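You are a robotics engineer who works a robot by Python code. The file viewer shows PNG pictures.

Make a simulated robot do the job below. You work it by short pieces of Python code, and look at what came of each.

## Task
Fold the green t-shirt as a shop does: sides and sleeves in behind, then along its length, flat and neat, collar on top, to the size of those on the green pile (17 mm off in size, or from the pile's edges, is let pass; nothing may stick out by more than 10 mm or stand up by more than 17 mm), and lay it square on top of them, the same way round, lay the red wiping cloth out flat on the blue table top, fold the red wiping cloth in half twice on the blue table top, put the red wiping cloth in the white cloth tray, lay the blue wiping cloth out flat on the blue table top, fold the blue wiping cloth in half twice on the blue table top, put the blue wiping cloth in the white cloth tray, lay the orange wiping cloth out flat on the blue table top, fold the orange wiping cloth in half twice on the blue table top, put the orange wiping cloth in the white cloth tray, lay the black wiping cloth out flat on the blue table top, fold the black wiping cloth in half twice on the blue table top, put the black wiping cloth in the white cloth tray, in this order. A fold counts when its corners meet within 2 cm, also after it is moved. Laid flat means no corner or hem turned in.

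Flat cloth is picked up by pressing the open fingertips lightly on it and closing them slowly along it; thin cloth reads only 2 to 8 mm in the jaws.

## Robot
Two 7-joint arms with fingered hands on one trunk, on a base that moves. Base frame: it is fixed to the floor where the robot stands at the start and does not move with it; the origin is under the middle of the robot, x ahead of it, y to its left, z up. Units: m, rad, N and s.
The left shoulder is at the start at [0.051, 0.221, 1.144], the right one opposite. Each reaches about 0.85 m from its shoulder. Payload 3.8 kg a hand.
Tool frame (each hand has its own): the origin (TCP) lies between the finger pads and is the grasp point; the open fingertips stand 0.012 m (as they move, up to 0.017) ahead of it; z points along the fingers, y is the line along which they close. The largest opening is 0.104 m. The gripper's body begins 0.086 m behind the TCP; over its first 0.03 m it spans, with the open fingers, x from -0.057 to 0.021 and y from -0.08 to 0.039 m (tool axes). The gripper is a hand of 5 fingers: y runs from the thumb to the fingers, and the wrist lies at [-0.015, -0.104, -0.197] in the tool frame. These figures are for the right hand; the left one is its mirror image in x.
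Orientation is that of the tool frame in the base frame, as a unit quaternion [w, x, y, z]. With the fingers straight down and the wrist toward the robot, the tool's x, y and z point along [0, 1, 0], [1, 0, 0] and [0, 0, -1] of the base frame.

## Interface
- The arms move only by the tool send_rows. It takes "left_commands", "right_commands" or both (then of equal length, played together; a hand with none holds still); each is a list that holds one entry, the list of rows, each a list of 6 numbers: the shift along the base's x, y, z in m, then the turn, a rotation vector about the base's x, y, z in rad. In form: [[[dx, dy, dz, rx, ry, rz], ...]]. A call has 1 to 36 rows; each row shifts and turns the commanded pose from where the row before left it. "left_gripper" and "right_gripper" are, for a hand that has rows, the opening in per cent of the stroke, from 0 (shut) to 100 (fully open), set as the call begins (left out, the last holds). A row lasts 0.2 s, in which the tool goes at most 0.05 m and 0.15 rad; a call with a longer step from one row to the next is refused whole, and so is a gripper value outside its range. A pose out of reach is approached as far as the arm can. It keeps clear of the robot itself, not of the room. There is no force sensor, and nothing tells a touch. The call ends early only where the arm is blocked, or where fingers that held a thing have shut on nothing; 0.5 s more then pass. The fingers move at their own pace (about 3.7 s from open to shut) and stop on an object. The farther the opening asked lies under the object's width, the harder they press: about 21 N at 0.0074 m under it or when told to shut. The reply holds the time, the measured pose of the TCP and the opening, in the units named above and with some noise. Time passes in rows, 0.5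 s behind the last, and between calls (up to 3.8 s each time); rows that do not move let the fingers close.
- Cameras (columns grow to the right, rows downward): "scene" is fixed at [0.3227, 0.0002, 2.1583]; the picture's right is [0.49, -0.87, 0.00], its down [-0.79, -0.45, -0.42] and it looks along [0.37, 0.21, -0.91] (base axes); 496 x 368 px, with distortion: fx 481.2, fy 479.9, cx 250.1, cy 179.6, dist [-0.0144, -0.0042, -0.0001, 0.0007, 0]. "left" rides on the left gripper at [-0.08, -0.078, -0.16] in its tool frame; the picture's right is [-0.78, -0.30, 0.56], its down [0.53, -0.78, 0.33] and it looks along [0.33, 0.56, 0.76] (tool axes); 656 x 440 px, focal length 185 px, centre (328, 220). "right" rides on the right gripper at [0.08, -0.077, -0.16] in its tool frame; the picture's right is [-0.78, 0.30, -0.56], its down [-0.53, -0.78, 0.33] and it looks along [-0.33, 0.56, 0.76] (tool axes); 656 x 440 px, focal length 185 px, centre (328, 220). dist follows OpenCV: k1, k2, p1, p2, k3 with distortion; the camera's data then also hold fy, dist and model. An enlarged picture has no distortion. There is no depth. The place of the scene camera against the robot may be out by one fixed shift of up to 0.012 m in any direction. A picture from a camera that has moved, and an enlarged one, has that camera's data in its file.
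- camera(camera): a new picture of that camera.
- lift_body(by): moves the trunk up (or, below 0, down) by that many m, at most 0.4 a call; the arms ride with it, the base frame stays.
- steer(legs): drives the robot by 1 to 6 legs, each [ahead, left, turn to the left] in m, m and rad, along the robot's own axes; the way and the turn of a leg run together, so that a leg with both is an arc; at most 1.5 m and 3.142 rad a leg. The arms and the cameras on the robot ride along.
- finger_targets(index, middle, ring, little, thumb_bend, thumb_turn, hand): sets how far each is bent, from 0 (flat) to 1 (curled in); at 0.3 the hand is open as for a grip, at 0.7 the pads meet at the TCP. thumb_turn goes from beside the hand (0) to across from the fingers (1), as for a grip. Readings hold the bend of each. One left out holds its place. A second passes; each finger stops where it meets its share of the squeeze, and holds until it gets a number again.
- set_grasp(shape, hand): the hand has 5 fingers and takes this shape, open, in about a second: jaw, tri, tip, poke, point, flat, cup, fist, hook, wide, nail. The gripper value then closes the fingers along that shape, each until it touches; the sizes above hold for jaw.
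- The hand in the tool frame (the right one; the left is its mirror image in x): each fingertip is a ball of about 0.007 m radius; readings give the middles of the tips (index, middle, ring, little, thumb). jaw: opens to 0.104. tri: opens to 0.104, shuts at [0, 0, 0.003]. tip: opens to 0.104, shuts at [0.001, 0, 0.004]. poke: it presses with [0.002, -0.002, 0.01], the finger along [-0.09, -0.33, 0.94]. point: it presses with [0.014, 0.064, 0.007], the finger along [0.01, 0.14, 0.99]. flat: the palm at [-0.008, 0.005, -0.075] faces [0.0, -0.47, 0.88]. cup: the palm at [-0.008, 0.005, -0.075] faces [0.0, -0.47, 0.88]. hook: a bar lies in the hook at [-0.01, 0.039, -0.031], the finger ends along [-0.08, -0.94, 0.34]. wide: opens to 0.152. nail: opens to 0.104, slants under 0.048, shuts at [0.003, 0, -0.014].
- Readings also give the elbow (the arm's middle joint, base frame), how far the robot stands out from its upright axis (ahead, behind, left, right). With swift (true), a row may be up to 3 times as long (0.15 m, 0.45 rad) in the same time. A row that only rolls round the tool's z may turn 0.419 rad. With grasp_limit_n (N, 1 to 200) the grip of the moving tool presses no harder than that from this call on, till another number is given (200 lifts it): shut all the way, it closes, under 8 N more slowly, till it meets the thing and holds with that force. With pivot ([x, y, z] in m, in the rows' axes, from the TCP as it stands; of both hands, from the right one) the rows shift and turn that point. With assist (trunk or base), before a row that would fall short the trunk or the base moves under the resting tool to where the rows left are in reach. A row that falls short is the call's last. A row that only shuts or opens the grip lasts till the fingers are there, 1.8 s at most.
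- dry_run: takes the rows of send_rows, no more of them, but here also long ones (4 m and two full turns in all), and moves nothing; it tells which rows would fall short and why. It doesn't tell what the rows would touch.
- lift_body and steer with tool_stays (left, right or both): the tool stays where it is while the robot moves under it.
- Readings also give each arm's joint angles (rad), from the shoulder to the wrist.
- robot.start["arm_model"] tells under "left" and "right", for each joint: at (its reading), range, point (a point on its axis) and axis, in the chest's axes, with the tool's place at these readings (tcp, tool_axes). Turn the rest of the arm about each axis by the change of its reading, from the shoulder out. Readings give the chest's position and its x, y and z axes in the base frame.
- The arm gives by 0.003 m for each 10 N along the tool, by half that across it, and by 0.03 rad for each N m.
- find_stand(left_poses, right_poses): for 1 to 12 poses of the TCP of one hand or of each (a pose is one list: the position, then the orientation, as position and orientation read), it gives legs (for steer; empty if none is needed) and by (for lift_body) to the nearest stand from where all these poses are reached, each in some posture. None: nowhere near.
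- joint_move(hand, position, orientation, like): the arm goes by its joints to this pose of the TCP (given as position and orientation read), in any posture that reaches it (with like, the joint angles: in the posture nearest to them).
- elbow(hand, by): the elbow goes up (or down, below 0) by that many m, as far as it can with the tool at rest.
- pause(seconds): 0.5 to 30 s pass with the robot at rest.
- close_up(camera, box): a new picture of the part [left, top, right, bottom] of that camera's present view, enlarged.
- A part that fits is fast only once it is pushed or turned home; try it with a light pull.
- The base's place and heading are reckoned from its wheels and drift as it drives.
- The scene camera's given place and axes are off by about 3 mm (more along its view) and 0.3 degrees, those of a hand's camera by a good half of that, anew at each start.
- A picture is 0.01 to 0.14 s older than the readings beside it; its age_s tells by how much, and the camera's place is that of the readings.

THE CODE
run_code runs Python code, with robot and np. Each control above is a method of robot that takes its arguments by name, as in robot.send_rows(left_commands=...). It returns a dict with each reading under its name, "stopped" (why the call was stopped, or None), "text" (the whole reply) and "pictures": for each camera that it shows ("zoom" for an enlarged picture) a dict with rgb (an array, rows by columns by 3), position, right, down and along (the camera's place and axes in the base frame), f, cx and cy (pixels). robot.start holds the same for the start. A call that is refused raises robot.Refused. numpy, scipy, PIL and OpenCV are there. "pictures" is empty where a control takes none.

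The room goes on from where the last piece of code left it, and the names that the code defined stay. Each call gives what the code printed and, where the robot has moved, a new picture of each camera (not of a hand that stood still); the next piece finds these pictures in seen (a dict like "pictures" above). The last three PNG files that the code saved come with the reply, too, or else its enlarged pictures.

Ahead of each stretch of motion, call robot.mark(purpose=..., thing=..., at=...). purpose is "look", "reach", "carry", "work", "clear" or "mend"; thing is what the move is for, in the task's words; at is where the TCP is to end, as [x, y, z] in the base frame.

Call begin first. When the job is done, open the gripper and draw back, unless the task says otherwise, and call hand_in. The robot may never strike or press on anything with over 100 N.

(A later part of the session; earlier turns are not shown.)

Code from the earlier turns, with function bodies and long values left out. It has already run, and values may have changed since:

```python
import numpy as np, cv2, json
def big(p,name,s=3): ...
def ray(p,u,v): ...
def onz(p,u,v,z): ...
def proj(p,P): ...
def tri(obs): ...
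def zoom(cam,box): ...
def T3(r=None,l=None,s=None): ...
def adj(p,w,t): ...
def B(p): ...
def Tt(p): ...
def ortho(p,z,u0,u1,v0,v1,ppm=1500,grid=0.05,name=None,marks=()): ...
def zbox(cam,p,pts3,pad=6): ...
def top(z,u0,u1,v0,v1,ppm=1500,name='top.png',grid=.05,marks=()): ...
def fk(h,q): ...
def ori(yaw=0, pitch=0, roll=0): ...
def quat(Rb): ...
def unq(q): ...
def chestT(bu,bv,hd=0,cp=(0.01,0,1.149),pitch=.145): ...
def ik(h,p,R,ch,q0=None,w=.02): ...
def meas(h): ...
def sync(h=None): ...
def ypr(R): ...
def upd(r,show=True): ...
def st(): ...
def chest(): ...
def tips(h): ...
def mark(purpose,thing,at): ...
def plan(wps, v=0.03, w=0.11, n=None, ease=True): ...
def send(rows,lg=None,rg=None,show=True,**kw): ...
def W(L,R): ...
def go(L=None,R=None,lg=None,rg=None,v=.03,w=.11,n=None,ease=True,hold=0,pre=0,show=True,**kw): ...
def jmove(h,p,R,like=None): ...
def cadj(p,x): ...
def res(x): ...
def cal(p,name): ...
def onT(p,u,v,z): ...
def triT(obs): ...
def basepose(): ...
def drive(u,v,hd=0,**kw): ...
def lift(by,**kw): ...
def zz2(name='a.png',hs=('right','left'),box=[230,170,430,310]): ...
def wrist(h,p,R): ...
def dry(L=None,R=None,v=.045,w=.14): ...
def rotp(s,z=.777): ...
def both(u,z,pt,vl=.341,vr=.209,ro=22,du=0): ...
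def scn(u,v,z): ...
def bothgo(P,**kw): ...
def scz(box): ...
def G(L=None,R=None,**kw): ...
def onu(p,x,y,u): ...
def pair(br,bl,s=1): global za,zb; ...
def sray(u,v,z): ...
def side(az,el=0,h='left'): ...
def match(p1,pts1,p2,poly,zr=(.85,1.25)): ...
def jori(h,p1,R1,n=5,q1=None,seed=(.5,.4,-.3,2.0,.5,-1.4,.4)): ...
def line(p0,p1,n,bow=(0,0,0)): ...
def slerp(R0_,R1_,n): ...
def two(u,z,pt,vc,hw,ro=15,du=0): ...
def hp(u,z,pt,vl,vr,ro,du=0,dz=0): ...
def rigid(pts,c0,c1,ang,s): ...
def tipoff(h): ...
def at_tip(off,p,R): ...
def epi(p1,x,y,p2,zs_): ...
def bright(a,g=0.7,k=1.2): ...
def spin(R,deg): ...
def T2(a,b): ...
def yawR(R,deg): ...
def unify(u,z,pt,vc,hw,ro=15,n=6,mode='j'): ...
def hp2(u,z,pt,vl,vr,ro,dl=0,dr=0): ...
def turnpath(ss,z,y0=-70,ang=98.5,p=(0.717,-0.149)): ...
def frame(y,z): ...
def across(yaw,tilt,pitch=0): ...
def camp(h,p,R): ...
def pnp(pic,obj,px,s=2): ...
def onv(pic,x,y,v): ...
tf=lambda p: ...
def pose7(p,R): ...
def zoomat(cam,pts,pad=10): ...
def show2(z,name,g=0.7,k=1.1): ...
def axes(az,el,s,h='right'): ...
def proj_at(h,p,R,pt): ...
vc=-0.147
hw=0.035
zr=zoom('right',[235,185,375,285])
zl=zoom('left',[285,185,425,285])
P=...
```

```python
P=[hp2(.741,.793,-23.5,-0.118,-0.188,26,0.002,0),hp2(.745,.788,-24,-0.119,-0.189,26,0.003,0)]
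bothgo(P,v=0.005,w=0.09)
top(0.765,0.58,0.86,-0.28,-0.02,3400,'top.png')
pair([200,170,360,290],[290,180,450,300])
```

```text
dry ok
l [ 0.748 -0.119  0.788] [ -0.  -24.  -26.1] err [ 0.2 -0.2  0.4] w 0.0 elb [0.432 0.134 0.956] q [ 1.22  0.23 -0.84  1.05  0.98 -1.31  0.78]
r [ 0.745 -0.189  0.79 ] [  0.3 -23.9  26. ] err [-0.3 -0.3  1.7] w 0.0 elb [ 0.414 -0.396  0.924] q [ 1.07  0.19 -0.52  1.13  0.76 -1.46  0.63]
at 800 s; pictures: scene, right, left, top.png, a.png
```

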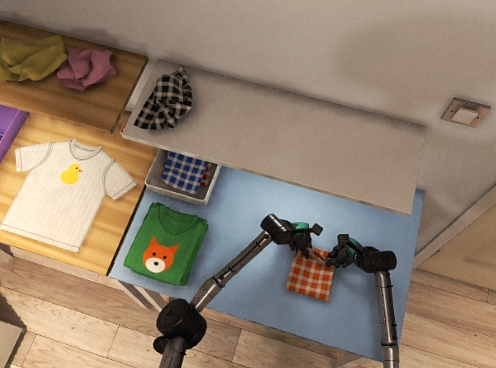

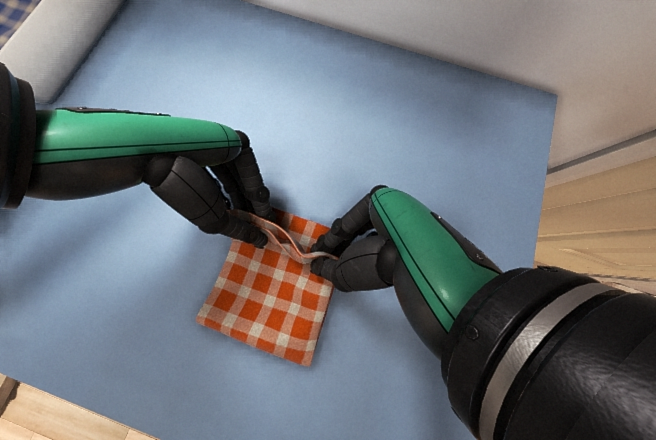

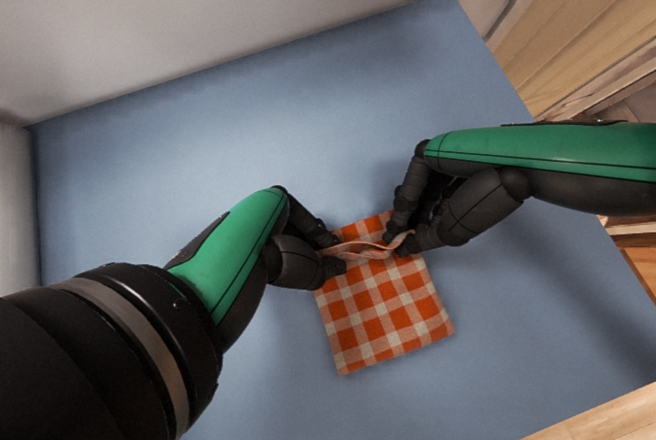

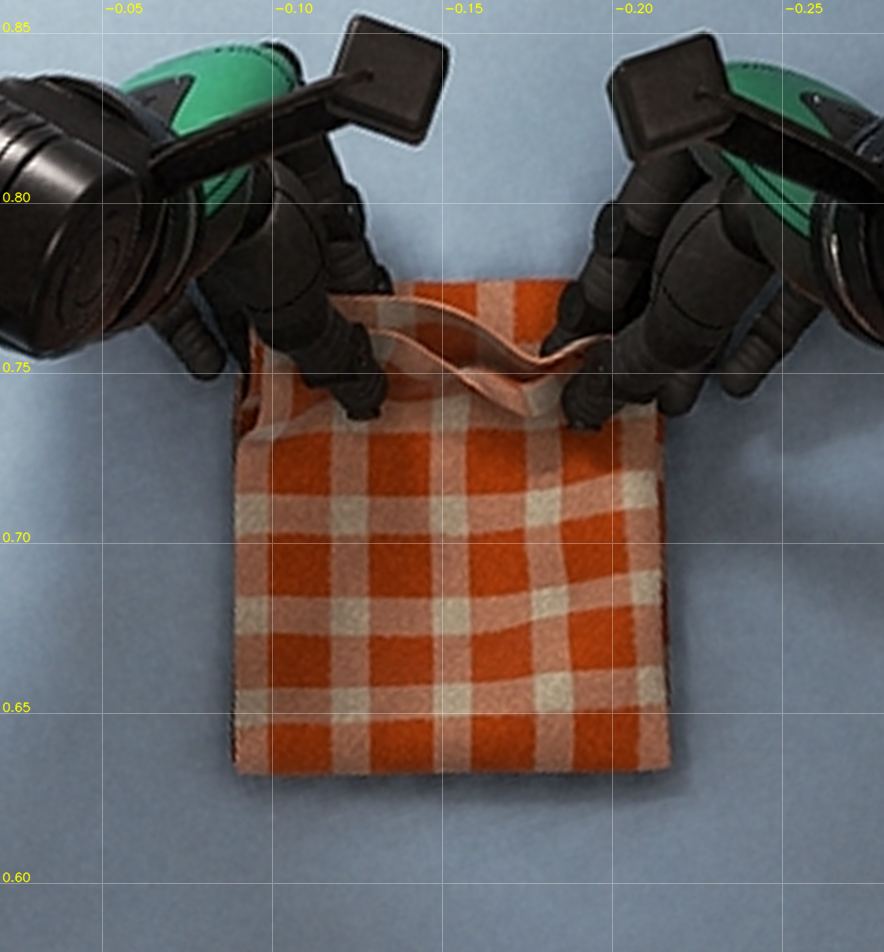

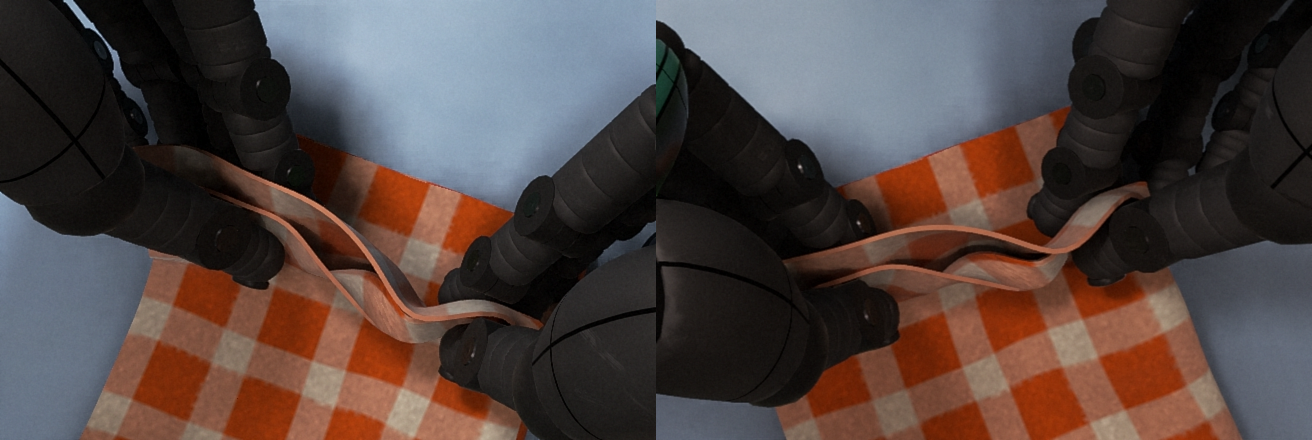

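```python
P=[hp2(.753,.788,-22,-0.119,-0.189,26,0.003,0),hp2(.777,.789,-10,-0.119,-0.189,26,0.003,0),hp2(.800,.791,2,-0.118,-0.190,26,0.003,0),hp2(.803,.815,6,-0.110,-0.20,24,0.0,0)]
mark('clear','orange wiping cloth',(0.803,-0.155,0.815))
bothgo(P,lg=26,rg=26,pre=3,v=0.012,w=0.07)
top(0.765,0.58,0.86,-0.28,-0.02,3400,'top.png')
z=zoomat('right',[(0.73,-0.08,0.765),(0.80,-0.08,0.765),(0.80,-0.22,0.765),(0.73,-0.22,0.765)],pad=8); show2(z,'b.png',0.8,1.0)
```

```text
dry ok
l [ 0.803 -0.11   0.816] [ -0.1   5.8 -23.9] err [ 0.2 -0.2  1.1] w 0.0274 elb [0.413 0.168 0.937] q [ 1.14  0.36 -0.89  1.31  0.67 -0.94  0.84]
r [ 0.802 -0.201  0.817] [ 0.   6.1 24.1] err [-0.5 -1.2  1.6] w 0.0269 elb [ 0.386 -0.42   0.896] q [ 0.94  0.28 -0.51  1.37  0.56 -1.05  0.57]
at 804 s; pictures: scene, right, left, top.png, b.png
```

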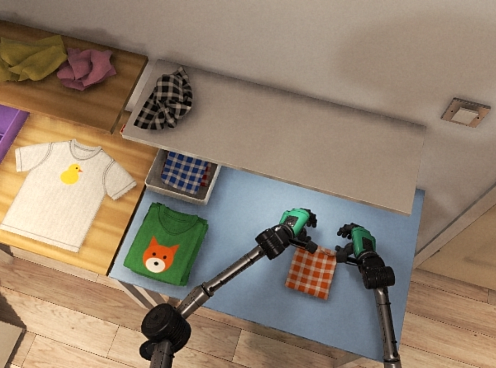

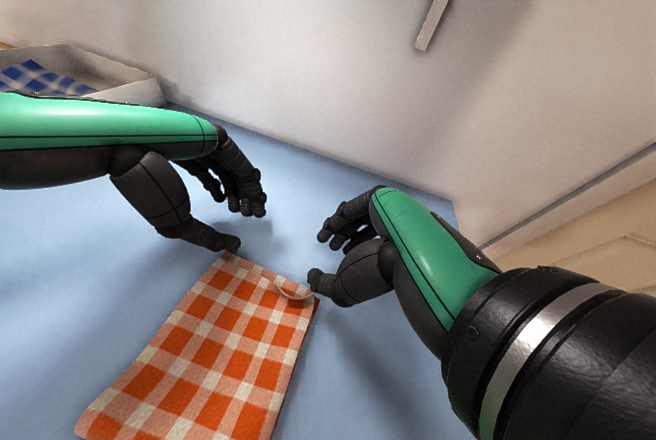

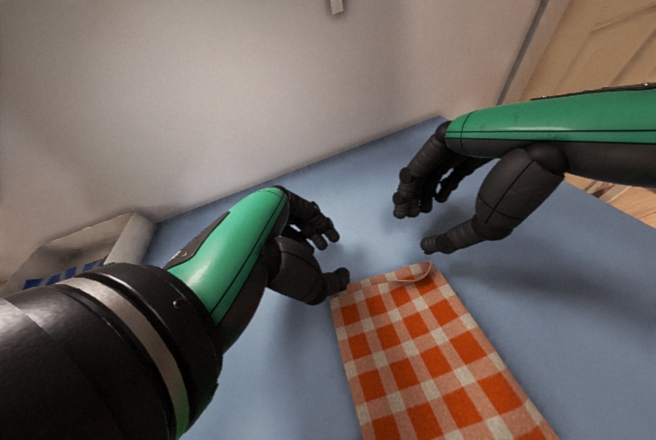

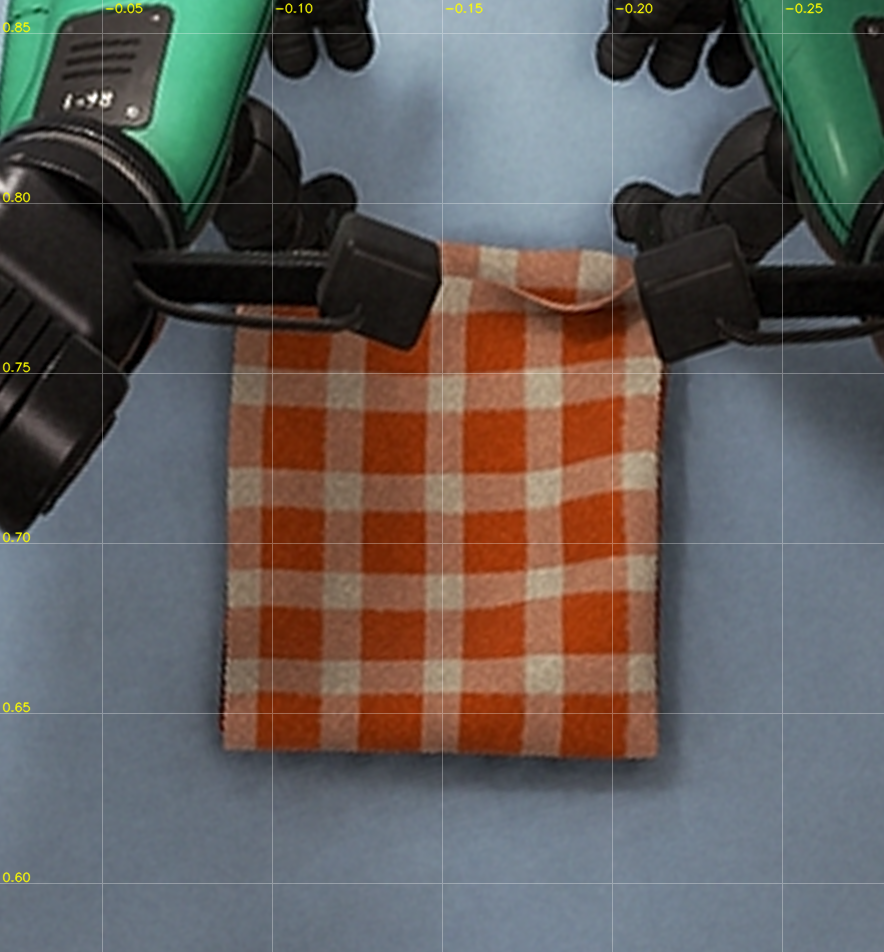

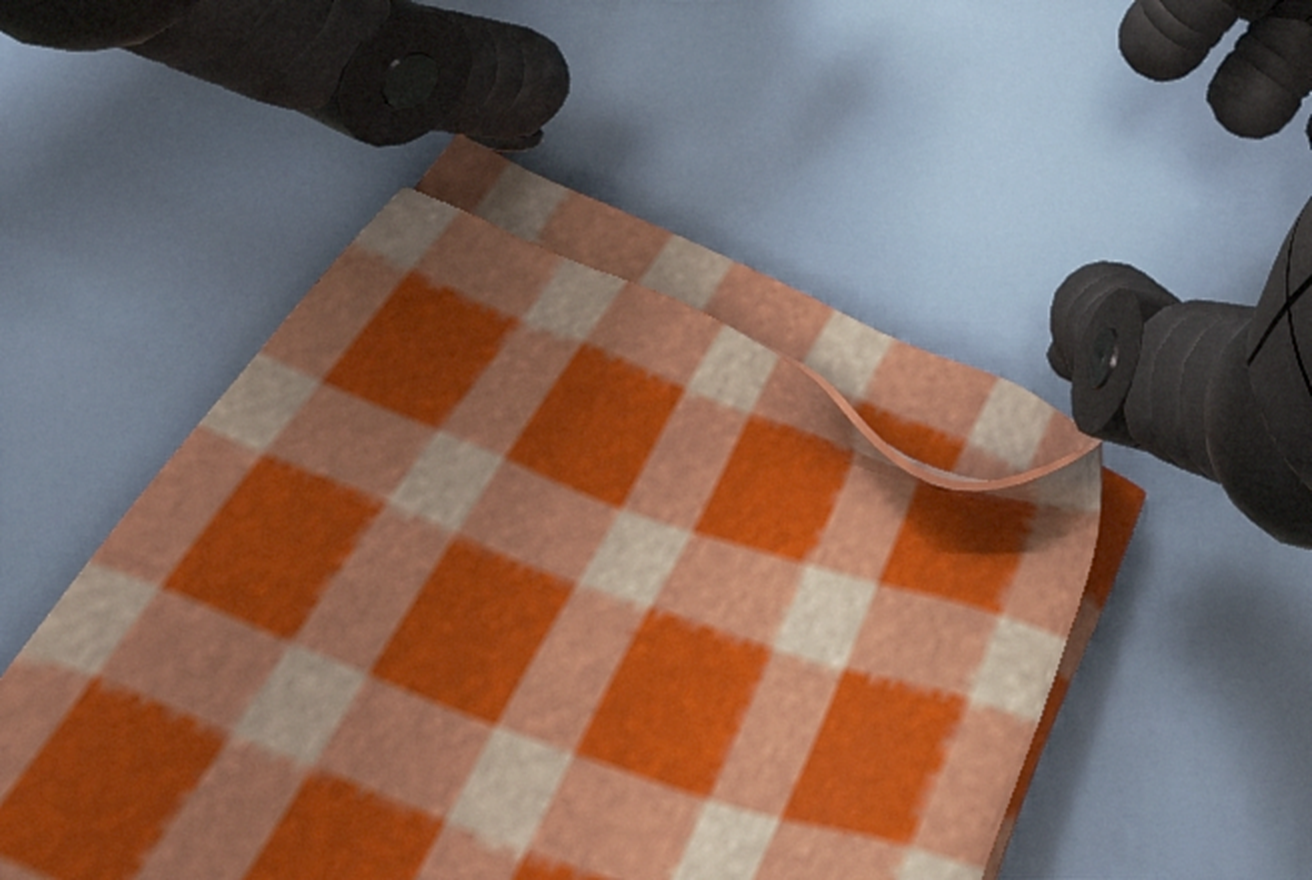

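```python
L=[((0.765,-0.055,0.84),ori(0,12,-22)),((0.70,-0.02,0.85),ori(0,24,-20)),((0.63,-0.005,0.848),ori(0,35,-20)),((0.56,-0.005,0.836),ori(0,46,-22)),((0.51,-0.01,0.82),ori(0,53,-24)),((0.49,-0.015,0.81),ori(0,56,-25))]
R=[((0.765,-0.195,0.83),ori(0,2,16)),((0.715,-0.18,0.825),ori(0,-3,6)),((0.690,-0.172,0.805),ori(0,-6,1)),((0.697,-0.170,0.787),ori(0,-6,0)),((0.715,-0.170,0.783),ori(0,-5,0)),((0.728,-0.170,0.779),ori(0,-2,0))]
mark('reach','orange wiping cloth',(0.728,-0.17,0.779))
G(L,R,lg=58,rg=80,v=0.018,w=0.1)
print(tips('right'))
top(0.765,0.58,0.86,-0.28,-0.02,3400,'top.png')
z=zoomat('right',[(0.70,-0.08,0.765),(0.80,-0.08,0.765),(0.80,-0.22,0.765),(0.70,-0.22,0.765)],pad=8); show2(z,'b.png',0.8,1.0)
```

```text
dry ok
l [ 0.49  -0.015  0.811] [  0.5  55.8 -25.5] err [-0.  -0.1  0.6] w 0.0585 elb [0.06  0.298 0.921] q [-0.52  0.84 -0.36  2.36 -1.87 -0.54  2.44]
r [ 0.727 -0.171  0.78 ] [ 0.  -2.   0.1] err [-0.6 -0.5  1. ] w 0.084 elb [ 0.394 -0.4    0.898] q [ 0.98  0.23 -0.79  1.49  0.28 -1.45  0.75]
[[ 0.774 -0.164  0.774]
 [ 0.775 -0.181  0.775]
 [ 0.776 -0.198  0.778]
 [ 0.777 -0.213  0.794]
 [ 0.677 -0.171  0.779]]
at 809 s; pictures: scene, right, left, top.png, b.png
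```

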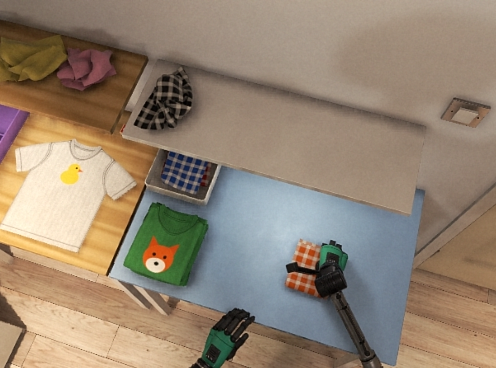

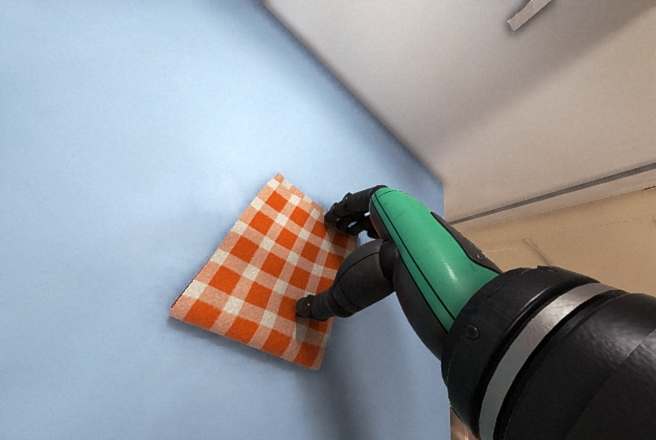

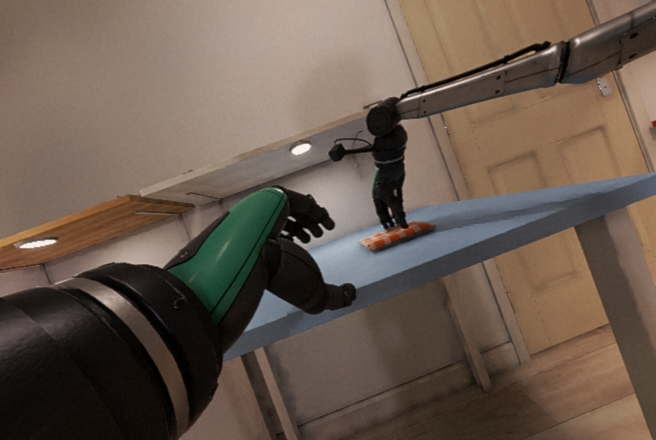

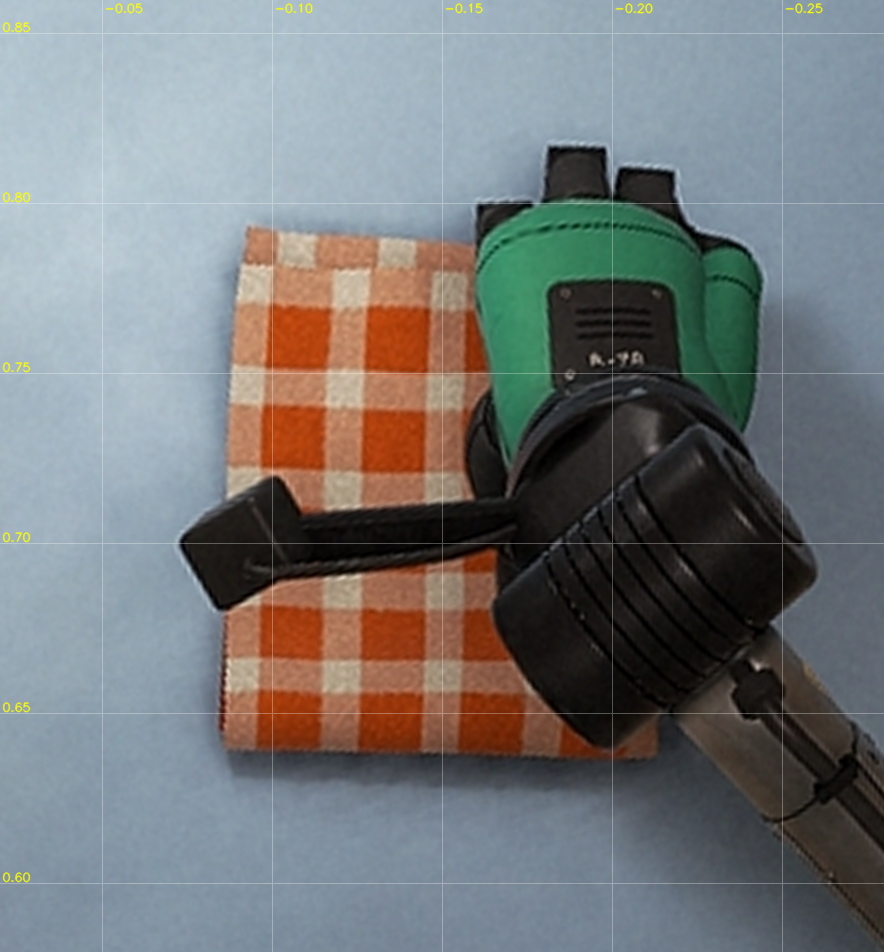

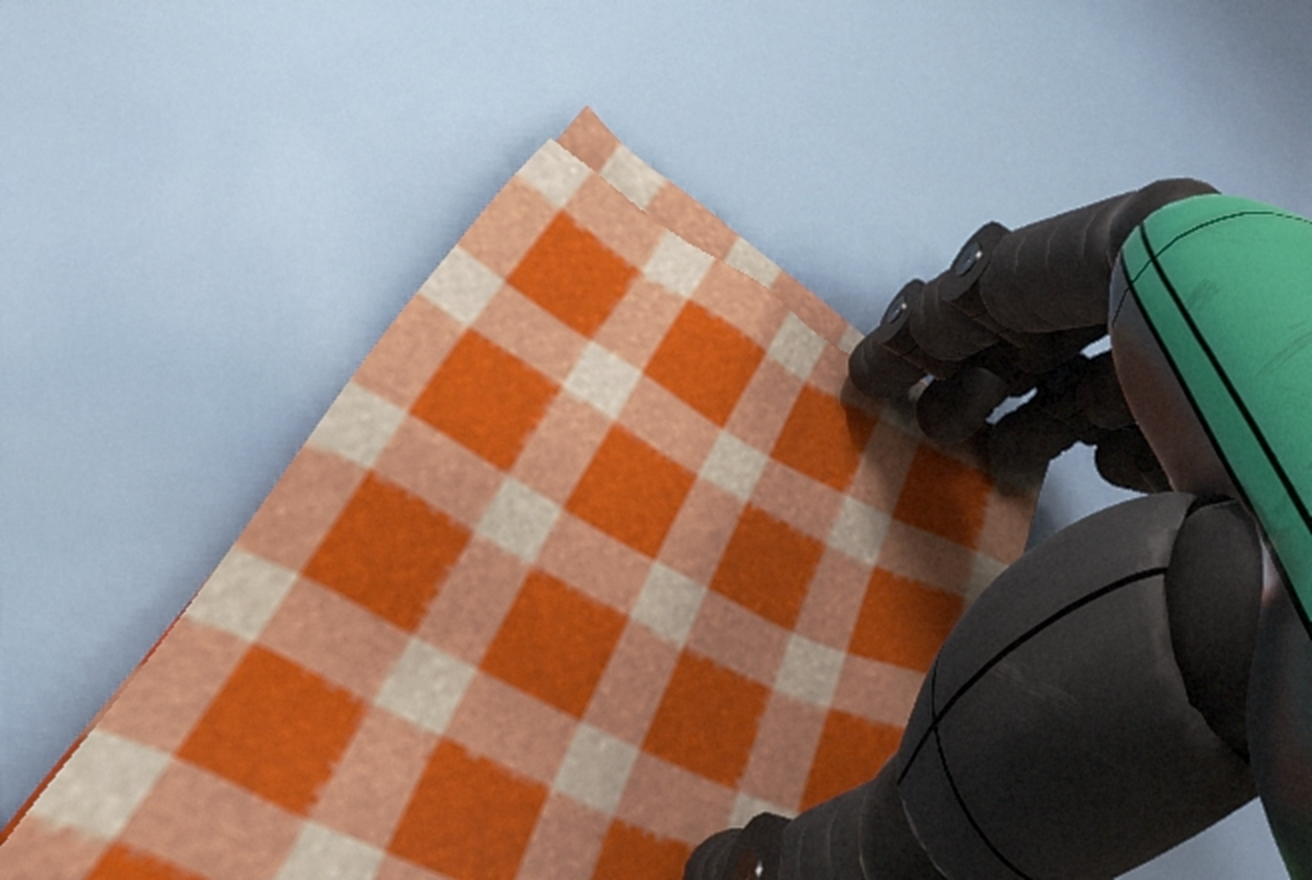

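```python
st(); print(tips('right'))
R=[((0.728,-0.170,0.7725),ori(0,0,0)),((0.655,-0.169,0.7725),ori(0.5,0,0)),((0.580,-0.168,0.7725),ori(1,0,0))]
print(dry(None,R))
zl=zoom('left',[345,195,450,265]); show2(zl,'zl.png',0.7,1.1)
```

```text
l [ 0.49  -0.015  0.811] [  0.5  55.8 -25.5] err [-0.  -0.1  0.6] w 0.0585 elb [0.06  0.298 0.921] q [-0.52  0.84 -0.36  2.36 -1.87 -0.54  2.44]
r [ 0.727 -0.171  0.78 ] [ 0.  -2.   0.1] err [-0.6 -0.5  1. ] w 0.084 elb [ 0.394 -0.4    0.898] q [ 0.98  0.23 -0.79  1.49  0.28 -1.45  0.75]
[[ 0.774 -0.164  0.774]
 [ 0.775 -0.181  0.775]
 [ 0.776 -0.198  0.778]
 [ 0.777 -0.213  0.794]
 [ 0.677 -0.171  0.779]]
dry ok
True
at 809 s; pictures: scene, zl.png
```

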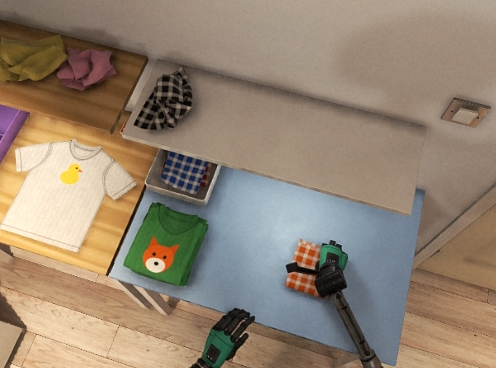

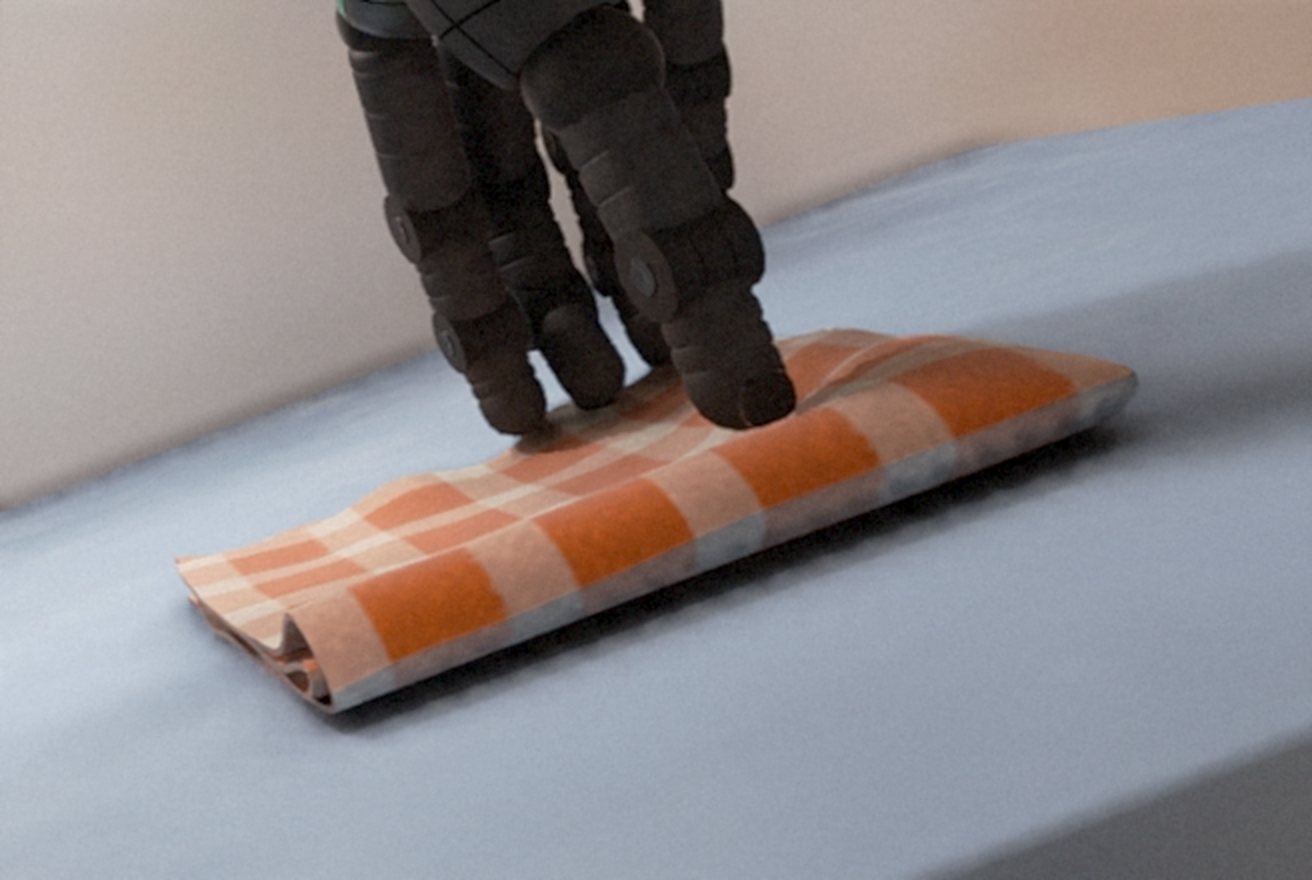

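```python
mark('work','orange wiping cloth',(0.58,-0.168,0.771))
go(R=[((0.727,-0.170,0.771),ori(0,0,0))],n=3,show=False)
go(R=[((0.69,-0.170,0.771),ori(0.3,0,0))],v=0.009)
top(0.765,0.54,0.82,-0.28,-0.02,3400,'top.png')
zl=zoom('left',[345,195,450,275]); show2(zl,'zl.png',0.7,1.1)
```

```text
l [ 0.49  -0.015  0.81 ] [  0.3  55.7 -25.3] err [-0.3  0.   0.2] w 0.0585 elb [0.06  0.298 0.921] q [-0.52  0.84 -0.36  2.36 -1.87 -0.54  2.44]
r [ 0.689 -0.17   0.773] [0.1 0.3 0.1] err [-0.8 -0.3  1.8] w 0.0823 elb [ 0.369 -0.418  0.878] q [ 0.87  0.3  -0.81  1.69  0.21 -1.48  0.82]
at 812 s; pictures: scene, right, top.png, zl.png
```

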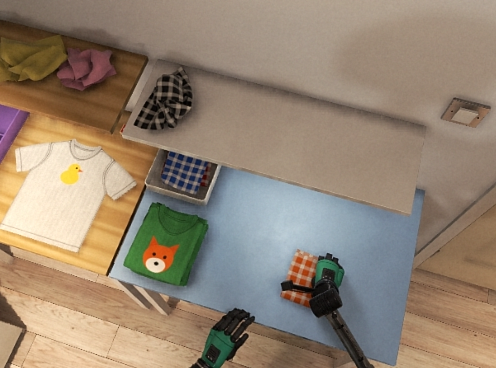

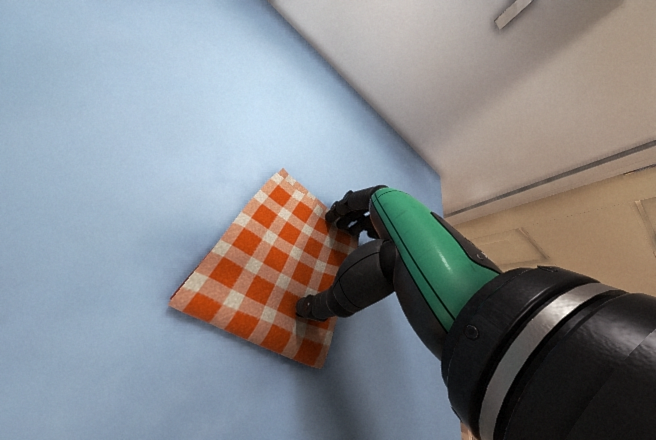

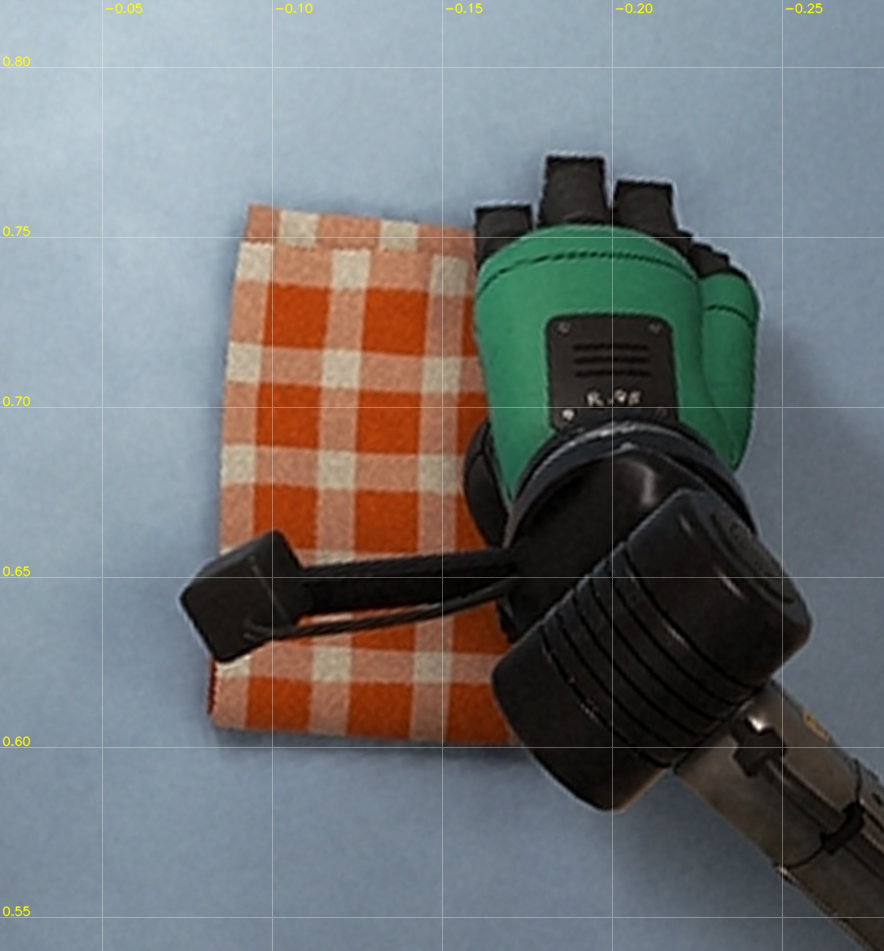

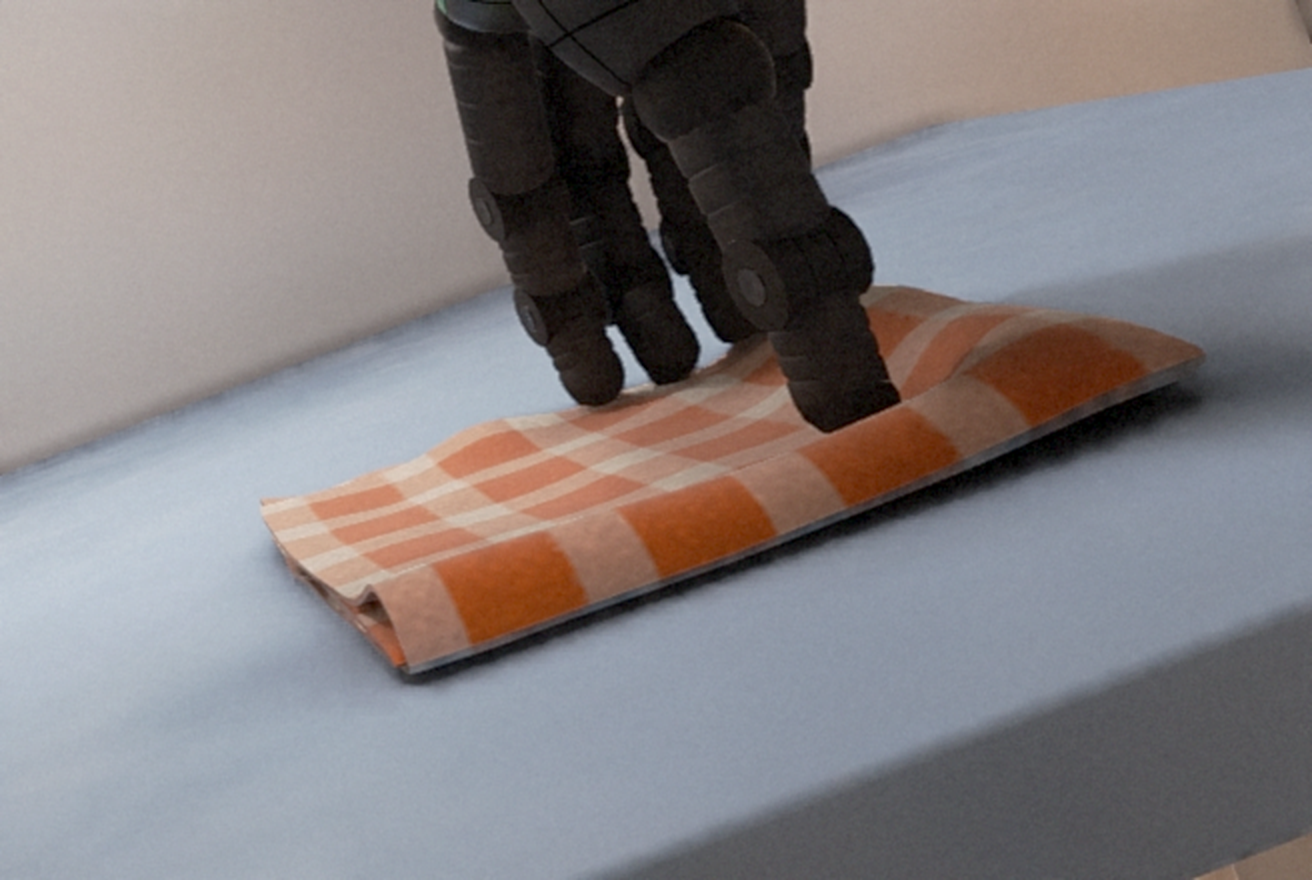

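```python
R=[((0.675,-0.169,0.7708),ori(1,-1.2,0)),((0.63,-0.166,0.7708),ori(4,-1.2,0)),((0.580,-0.164,0.7708),ori(6,-1.2,0))]
G(None,R,v=0.011)
top(0.765,0.44,0.72,-0.28,-0.02,3400,'top.png')
zl=zoom('left',[370,185,520,285]); show2(zl,'zl.png',0.7,1.1)
```

```text
dry ok
l [ 0.489 -0.015  0.81 ] [  0.2  55.8 -25.2] err [-0.5 -0.   0.3] w 0.0585 elb [0.06  0.298 0.921] q [-0.52  0.84 -0.36  2.36 -1.87 -0.54  2.44]
r [ 0.579 -0.165  0.773] [ 6.  -0.9 -0.1] err [-0.8 -0.7  2.6] w 0.0837 elb [ 0.322 -0.455  0.857] q [ 0.69  0.43 -0.87  2.09  0.19 -1.61  0.87]
at 815 s; pictures: scene, right, top.png, zl.png
```

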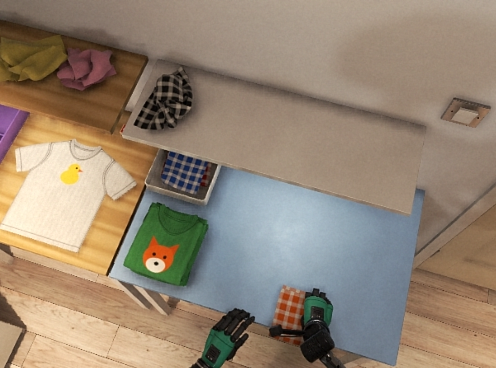

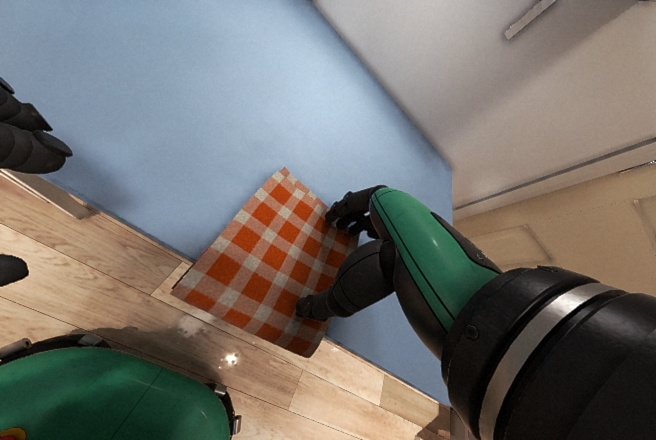

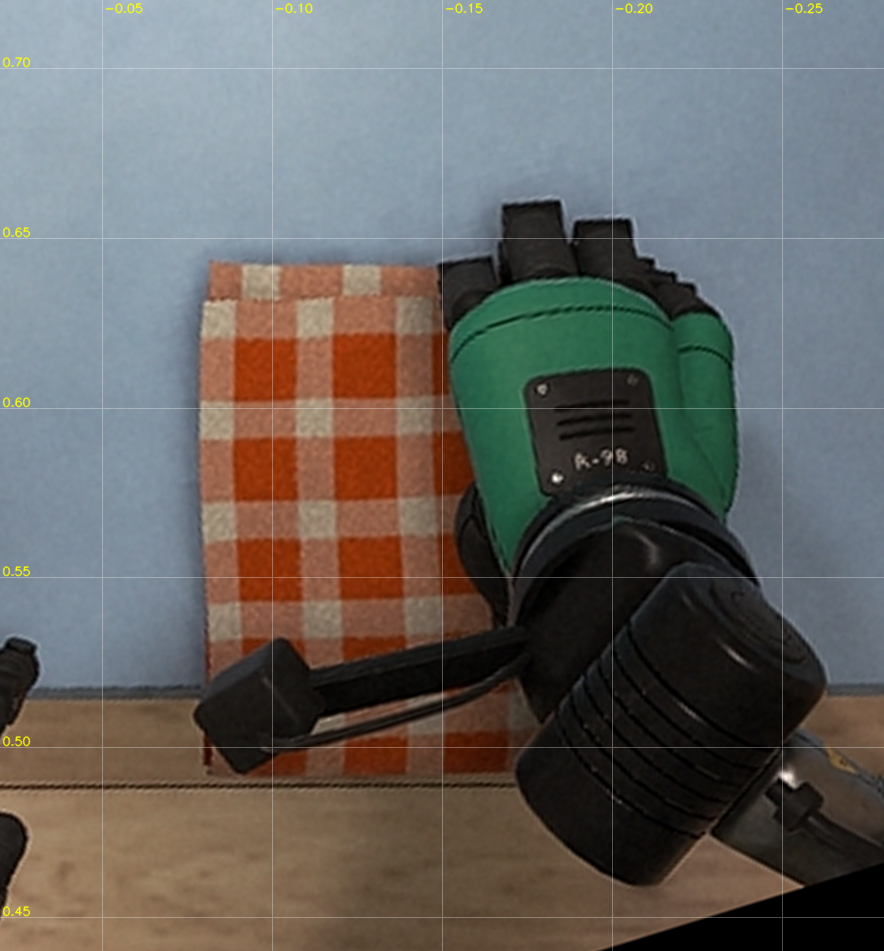

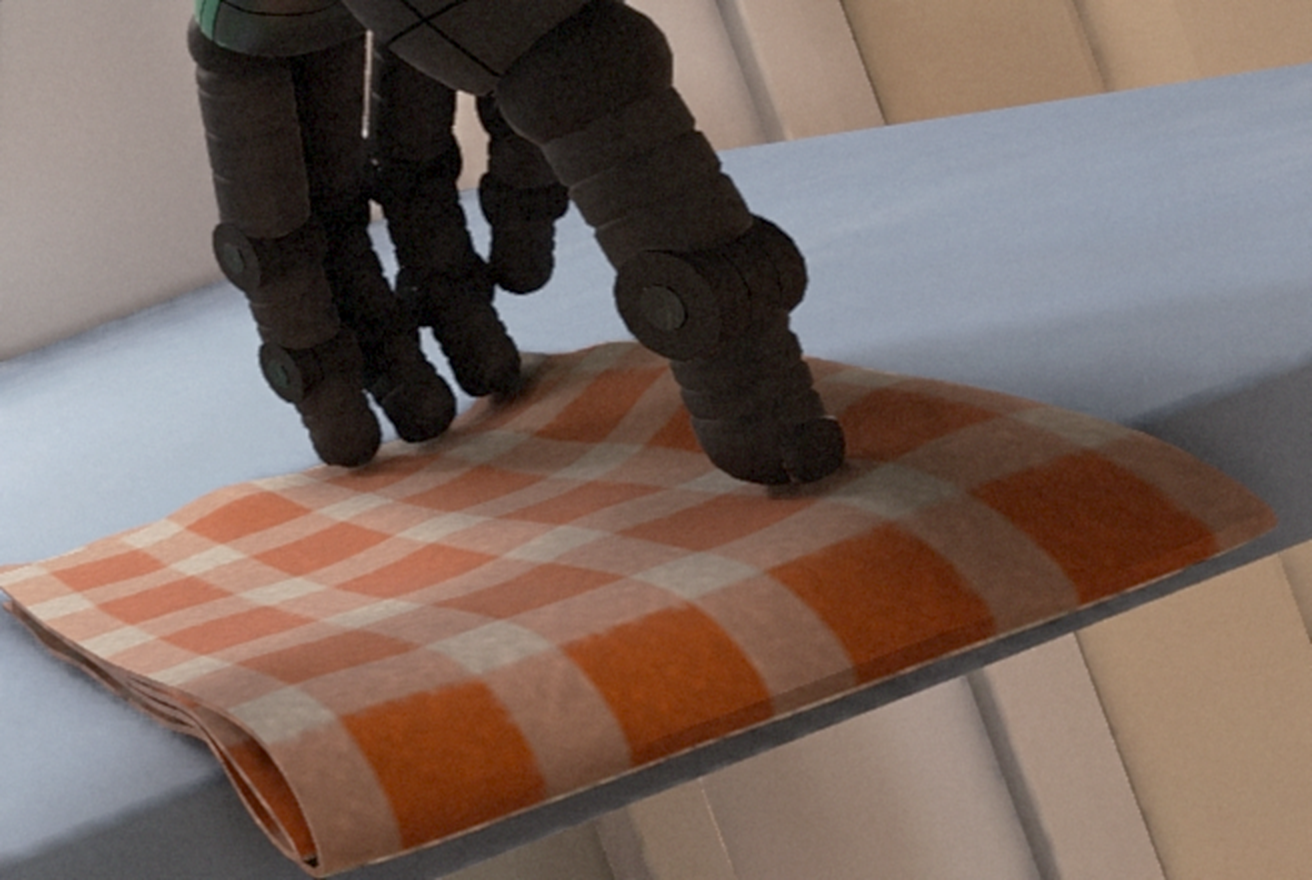

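```python
z=zoomat('left',[(0.60,-0.078,0.757),(0.65,-0.078,0.757),(0.65,-0.10,0.77)],pad=5); show2(z,'zl.png',0.7,1.1); print(z['f'],Tt(np.array(z['position'])))
z2=zoomat('right',[(0.61,-0.075,0.757),(0.65,-0.075,0.757),(0.65,-0.11,0.76)],pad=5); show2(z2,'zr.png',0.7,1.1); print(z2['f'],Tt(np.array(z2['position'])))
```

```text
2961.2 [ 0.299 -0.02   0.847]
2248.3 [ 0.496 -0.094  0.935]
at 815 s; pictures: zl.png, zr.png
```

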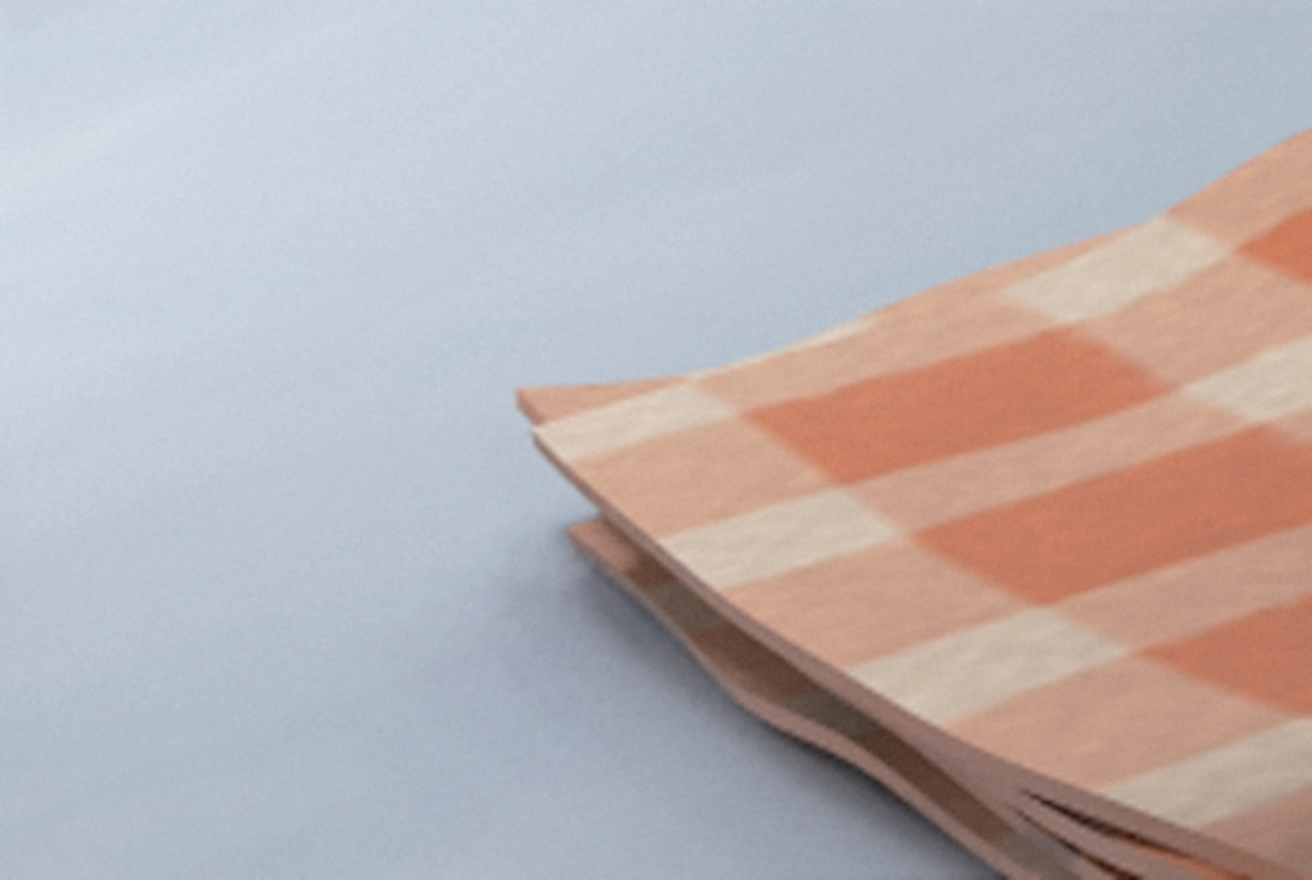

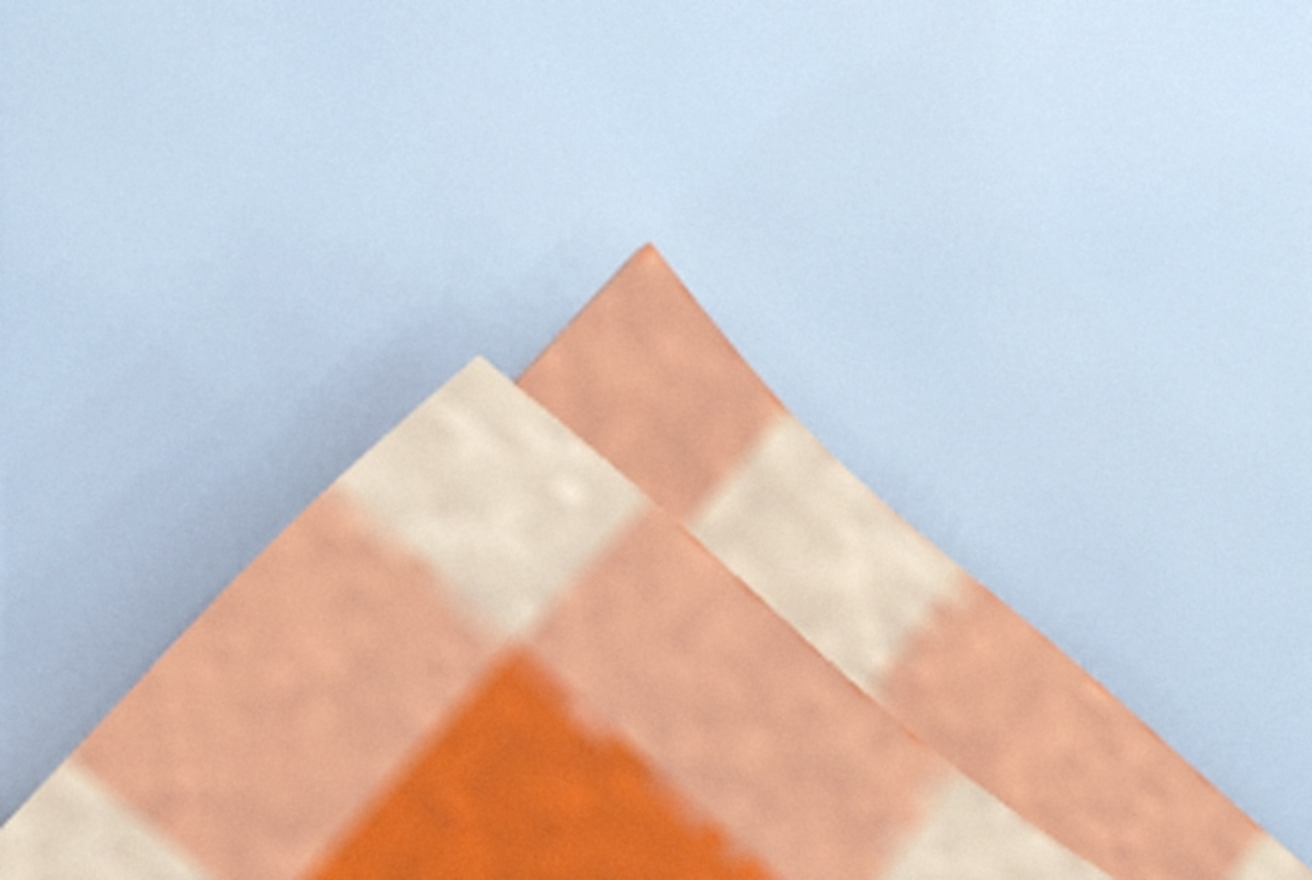

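```python
for px in [(517,392),(533,430),(570,530)]:
    print(px,[np.round(onT(z,px[0]/2,px[1]/2,zz),4) for zz in (0.758,0.762,0.766)])
for px in [(650,243),(479,356)]:
    print(px,[np.round(onT(z2,px[0]/2,px[1]/2,zz),4) for zz in (0.758,0.762,0.766)])
print(triT([(z,517/2,392/2),(z2,650/2,243/2)]),triT([(z,533/2,430/2),(z2,479/2,356/2)]))
```

```text
(517, 392) [array([ 0.681, -0.086,  0.758]), array([ 0.663, -0.083,  0.762]), array([ 0.646, -0.08 ,  0.766])]
(533, 430) [array([ 0.669, -0.084,  0.758]), array([ 0.653, -0.081,  0.762]), array([ 0.636, -0.078,  0.766])]
(570, 530) [array([ 0.643, -0.079,  0.758]), array([ 0.628, -0.077,  0.762]), array([ 0.613, -0.074,  0.766])]
(650, 243) [array([ 0.649, -0.078,  0.758]), array([ 0.645, -0.078,  0.762]), array([ 0.642, -0.078,  0.766])]
(479, 356) [array([ 0.636, -0.075,  0.758]), array([ 0.633, -0.076,  0.762]), array([ 0.63 , -0.076,  0.766])]
(array([ 0.64 , -0.079,  0.767]), [array([-0.4, -0.2]), array([0.5, 0.7])]) (array([ 0.628, -0.077,  0.768]), [array([-0.5, -0.2]), array([0.6, 0.8])])
at 815 s; pictures: none, as the robot has not moved
```

```python
vc=-0.1435; hw=0.037
t1=two(.487,.782,61,vc,hw,26); t2=two(.492,.750,62,vc,hw,26); t3=two(.520,.747,63,vc,hw,26)
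R=[((0.577,-0.167,0.80),ori(5,5,3)),((0.55,-0.178,0.822),ori(2,26,12)),((0.508,-0.183,0.81),ori(0,50,22)),t1[1]]
L=[((0.488,-0.025,0.808),ori(0,57,-25)),((0.486,-0.045,0.803),ori(0,58,-25)),((0.485,-0.075,0.793),ori(0,60,-26)),t1[0]]
mark('reach','orange wiping cloth',(0.52,vc,0.747))
G(L+[t2[0]],R+[t2[1]],lg=58,rg=58,v=0.022,w=0.11)
top(0.765,0.44,0.72,-0.28,-0.02,3000,'top.png')
pair([215,195,355,295],[295,195,435,295])
```

```text
dry ok
l [ 0.492 -0.106  0.751] [  0.6  61.6 -26.4] err [-0.1  0.4  0.7] w 0.0585 elb [0.091 0.229 0.849] q [-0.21  0.58 -0.74  2.01 -2.16 -0.68  2.49]
r [ 0.491 -0.181  0.751] [ 0.2 62.1 26.1] err [-0.7 -0.7  1.3] w 0.0608 elb [ 0.157 -0.55   0.874] q [ 0.04  0.82 -1.03  2.04 -1.89 -0.92  2.4 ]
at 818 s; pictures: scene, right, left, top.png, a.png
```

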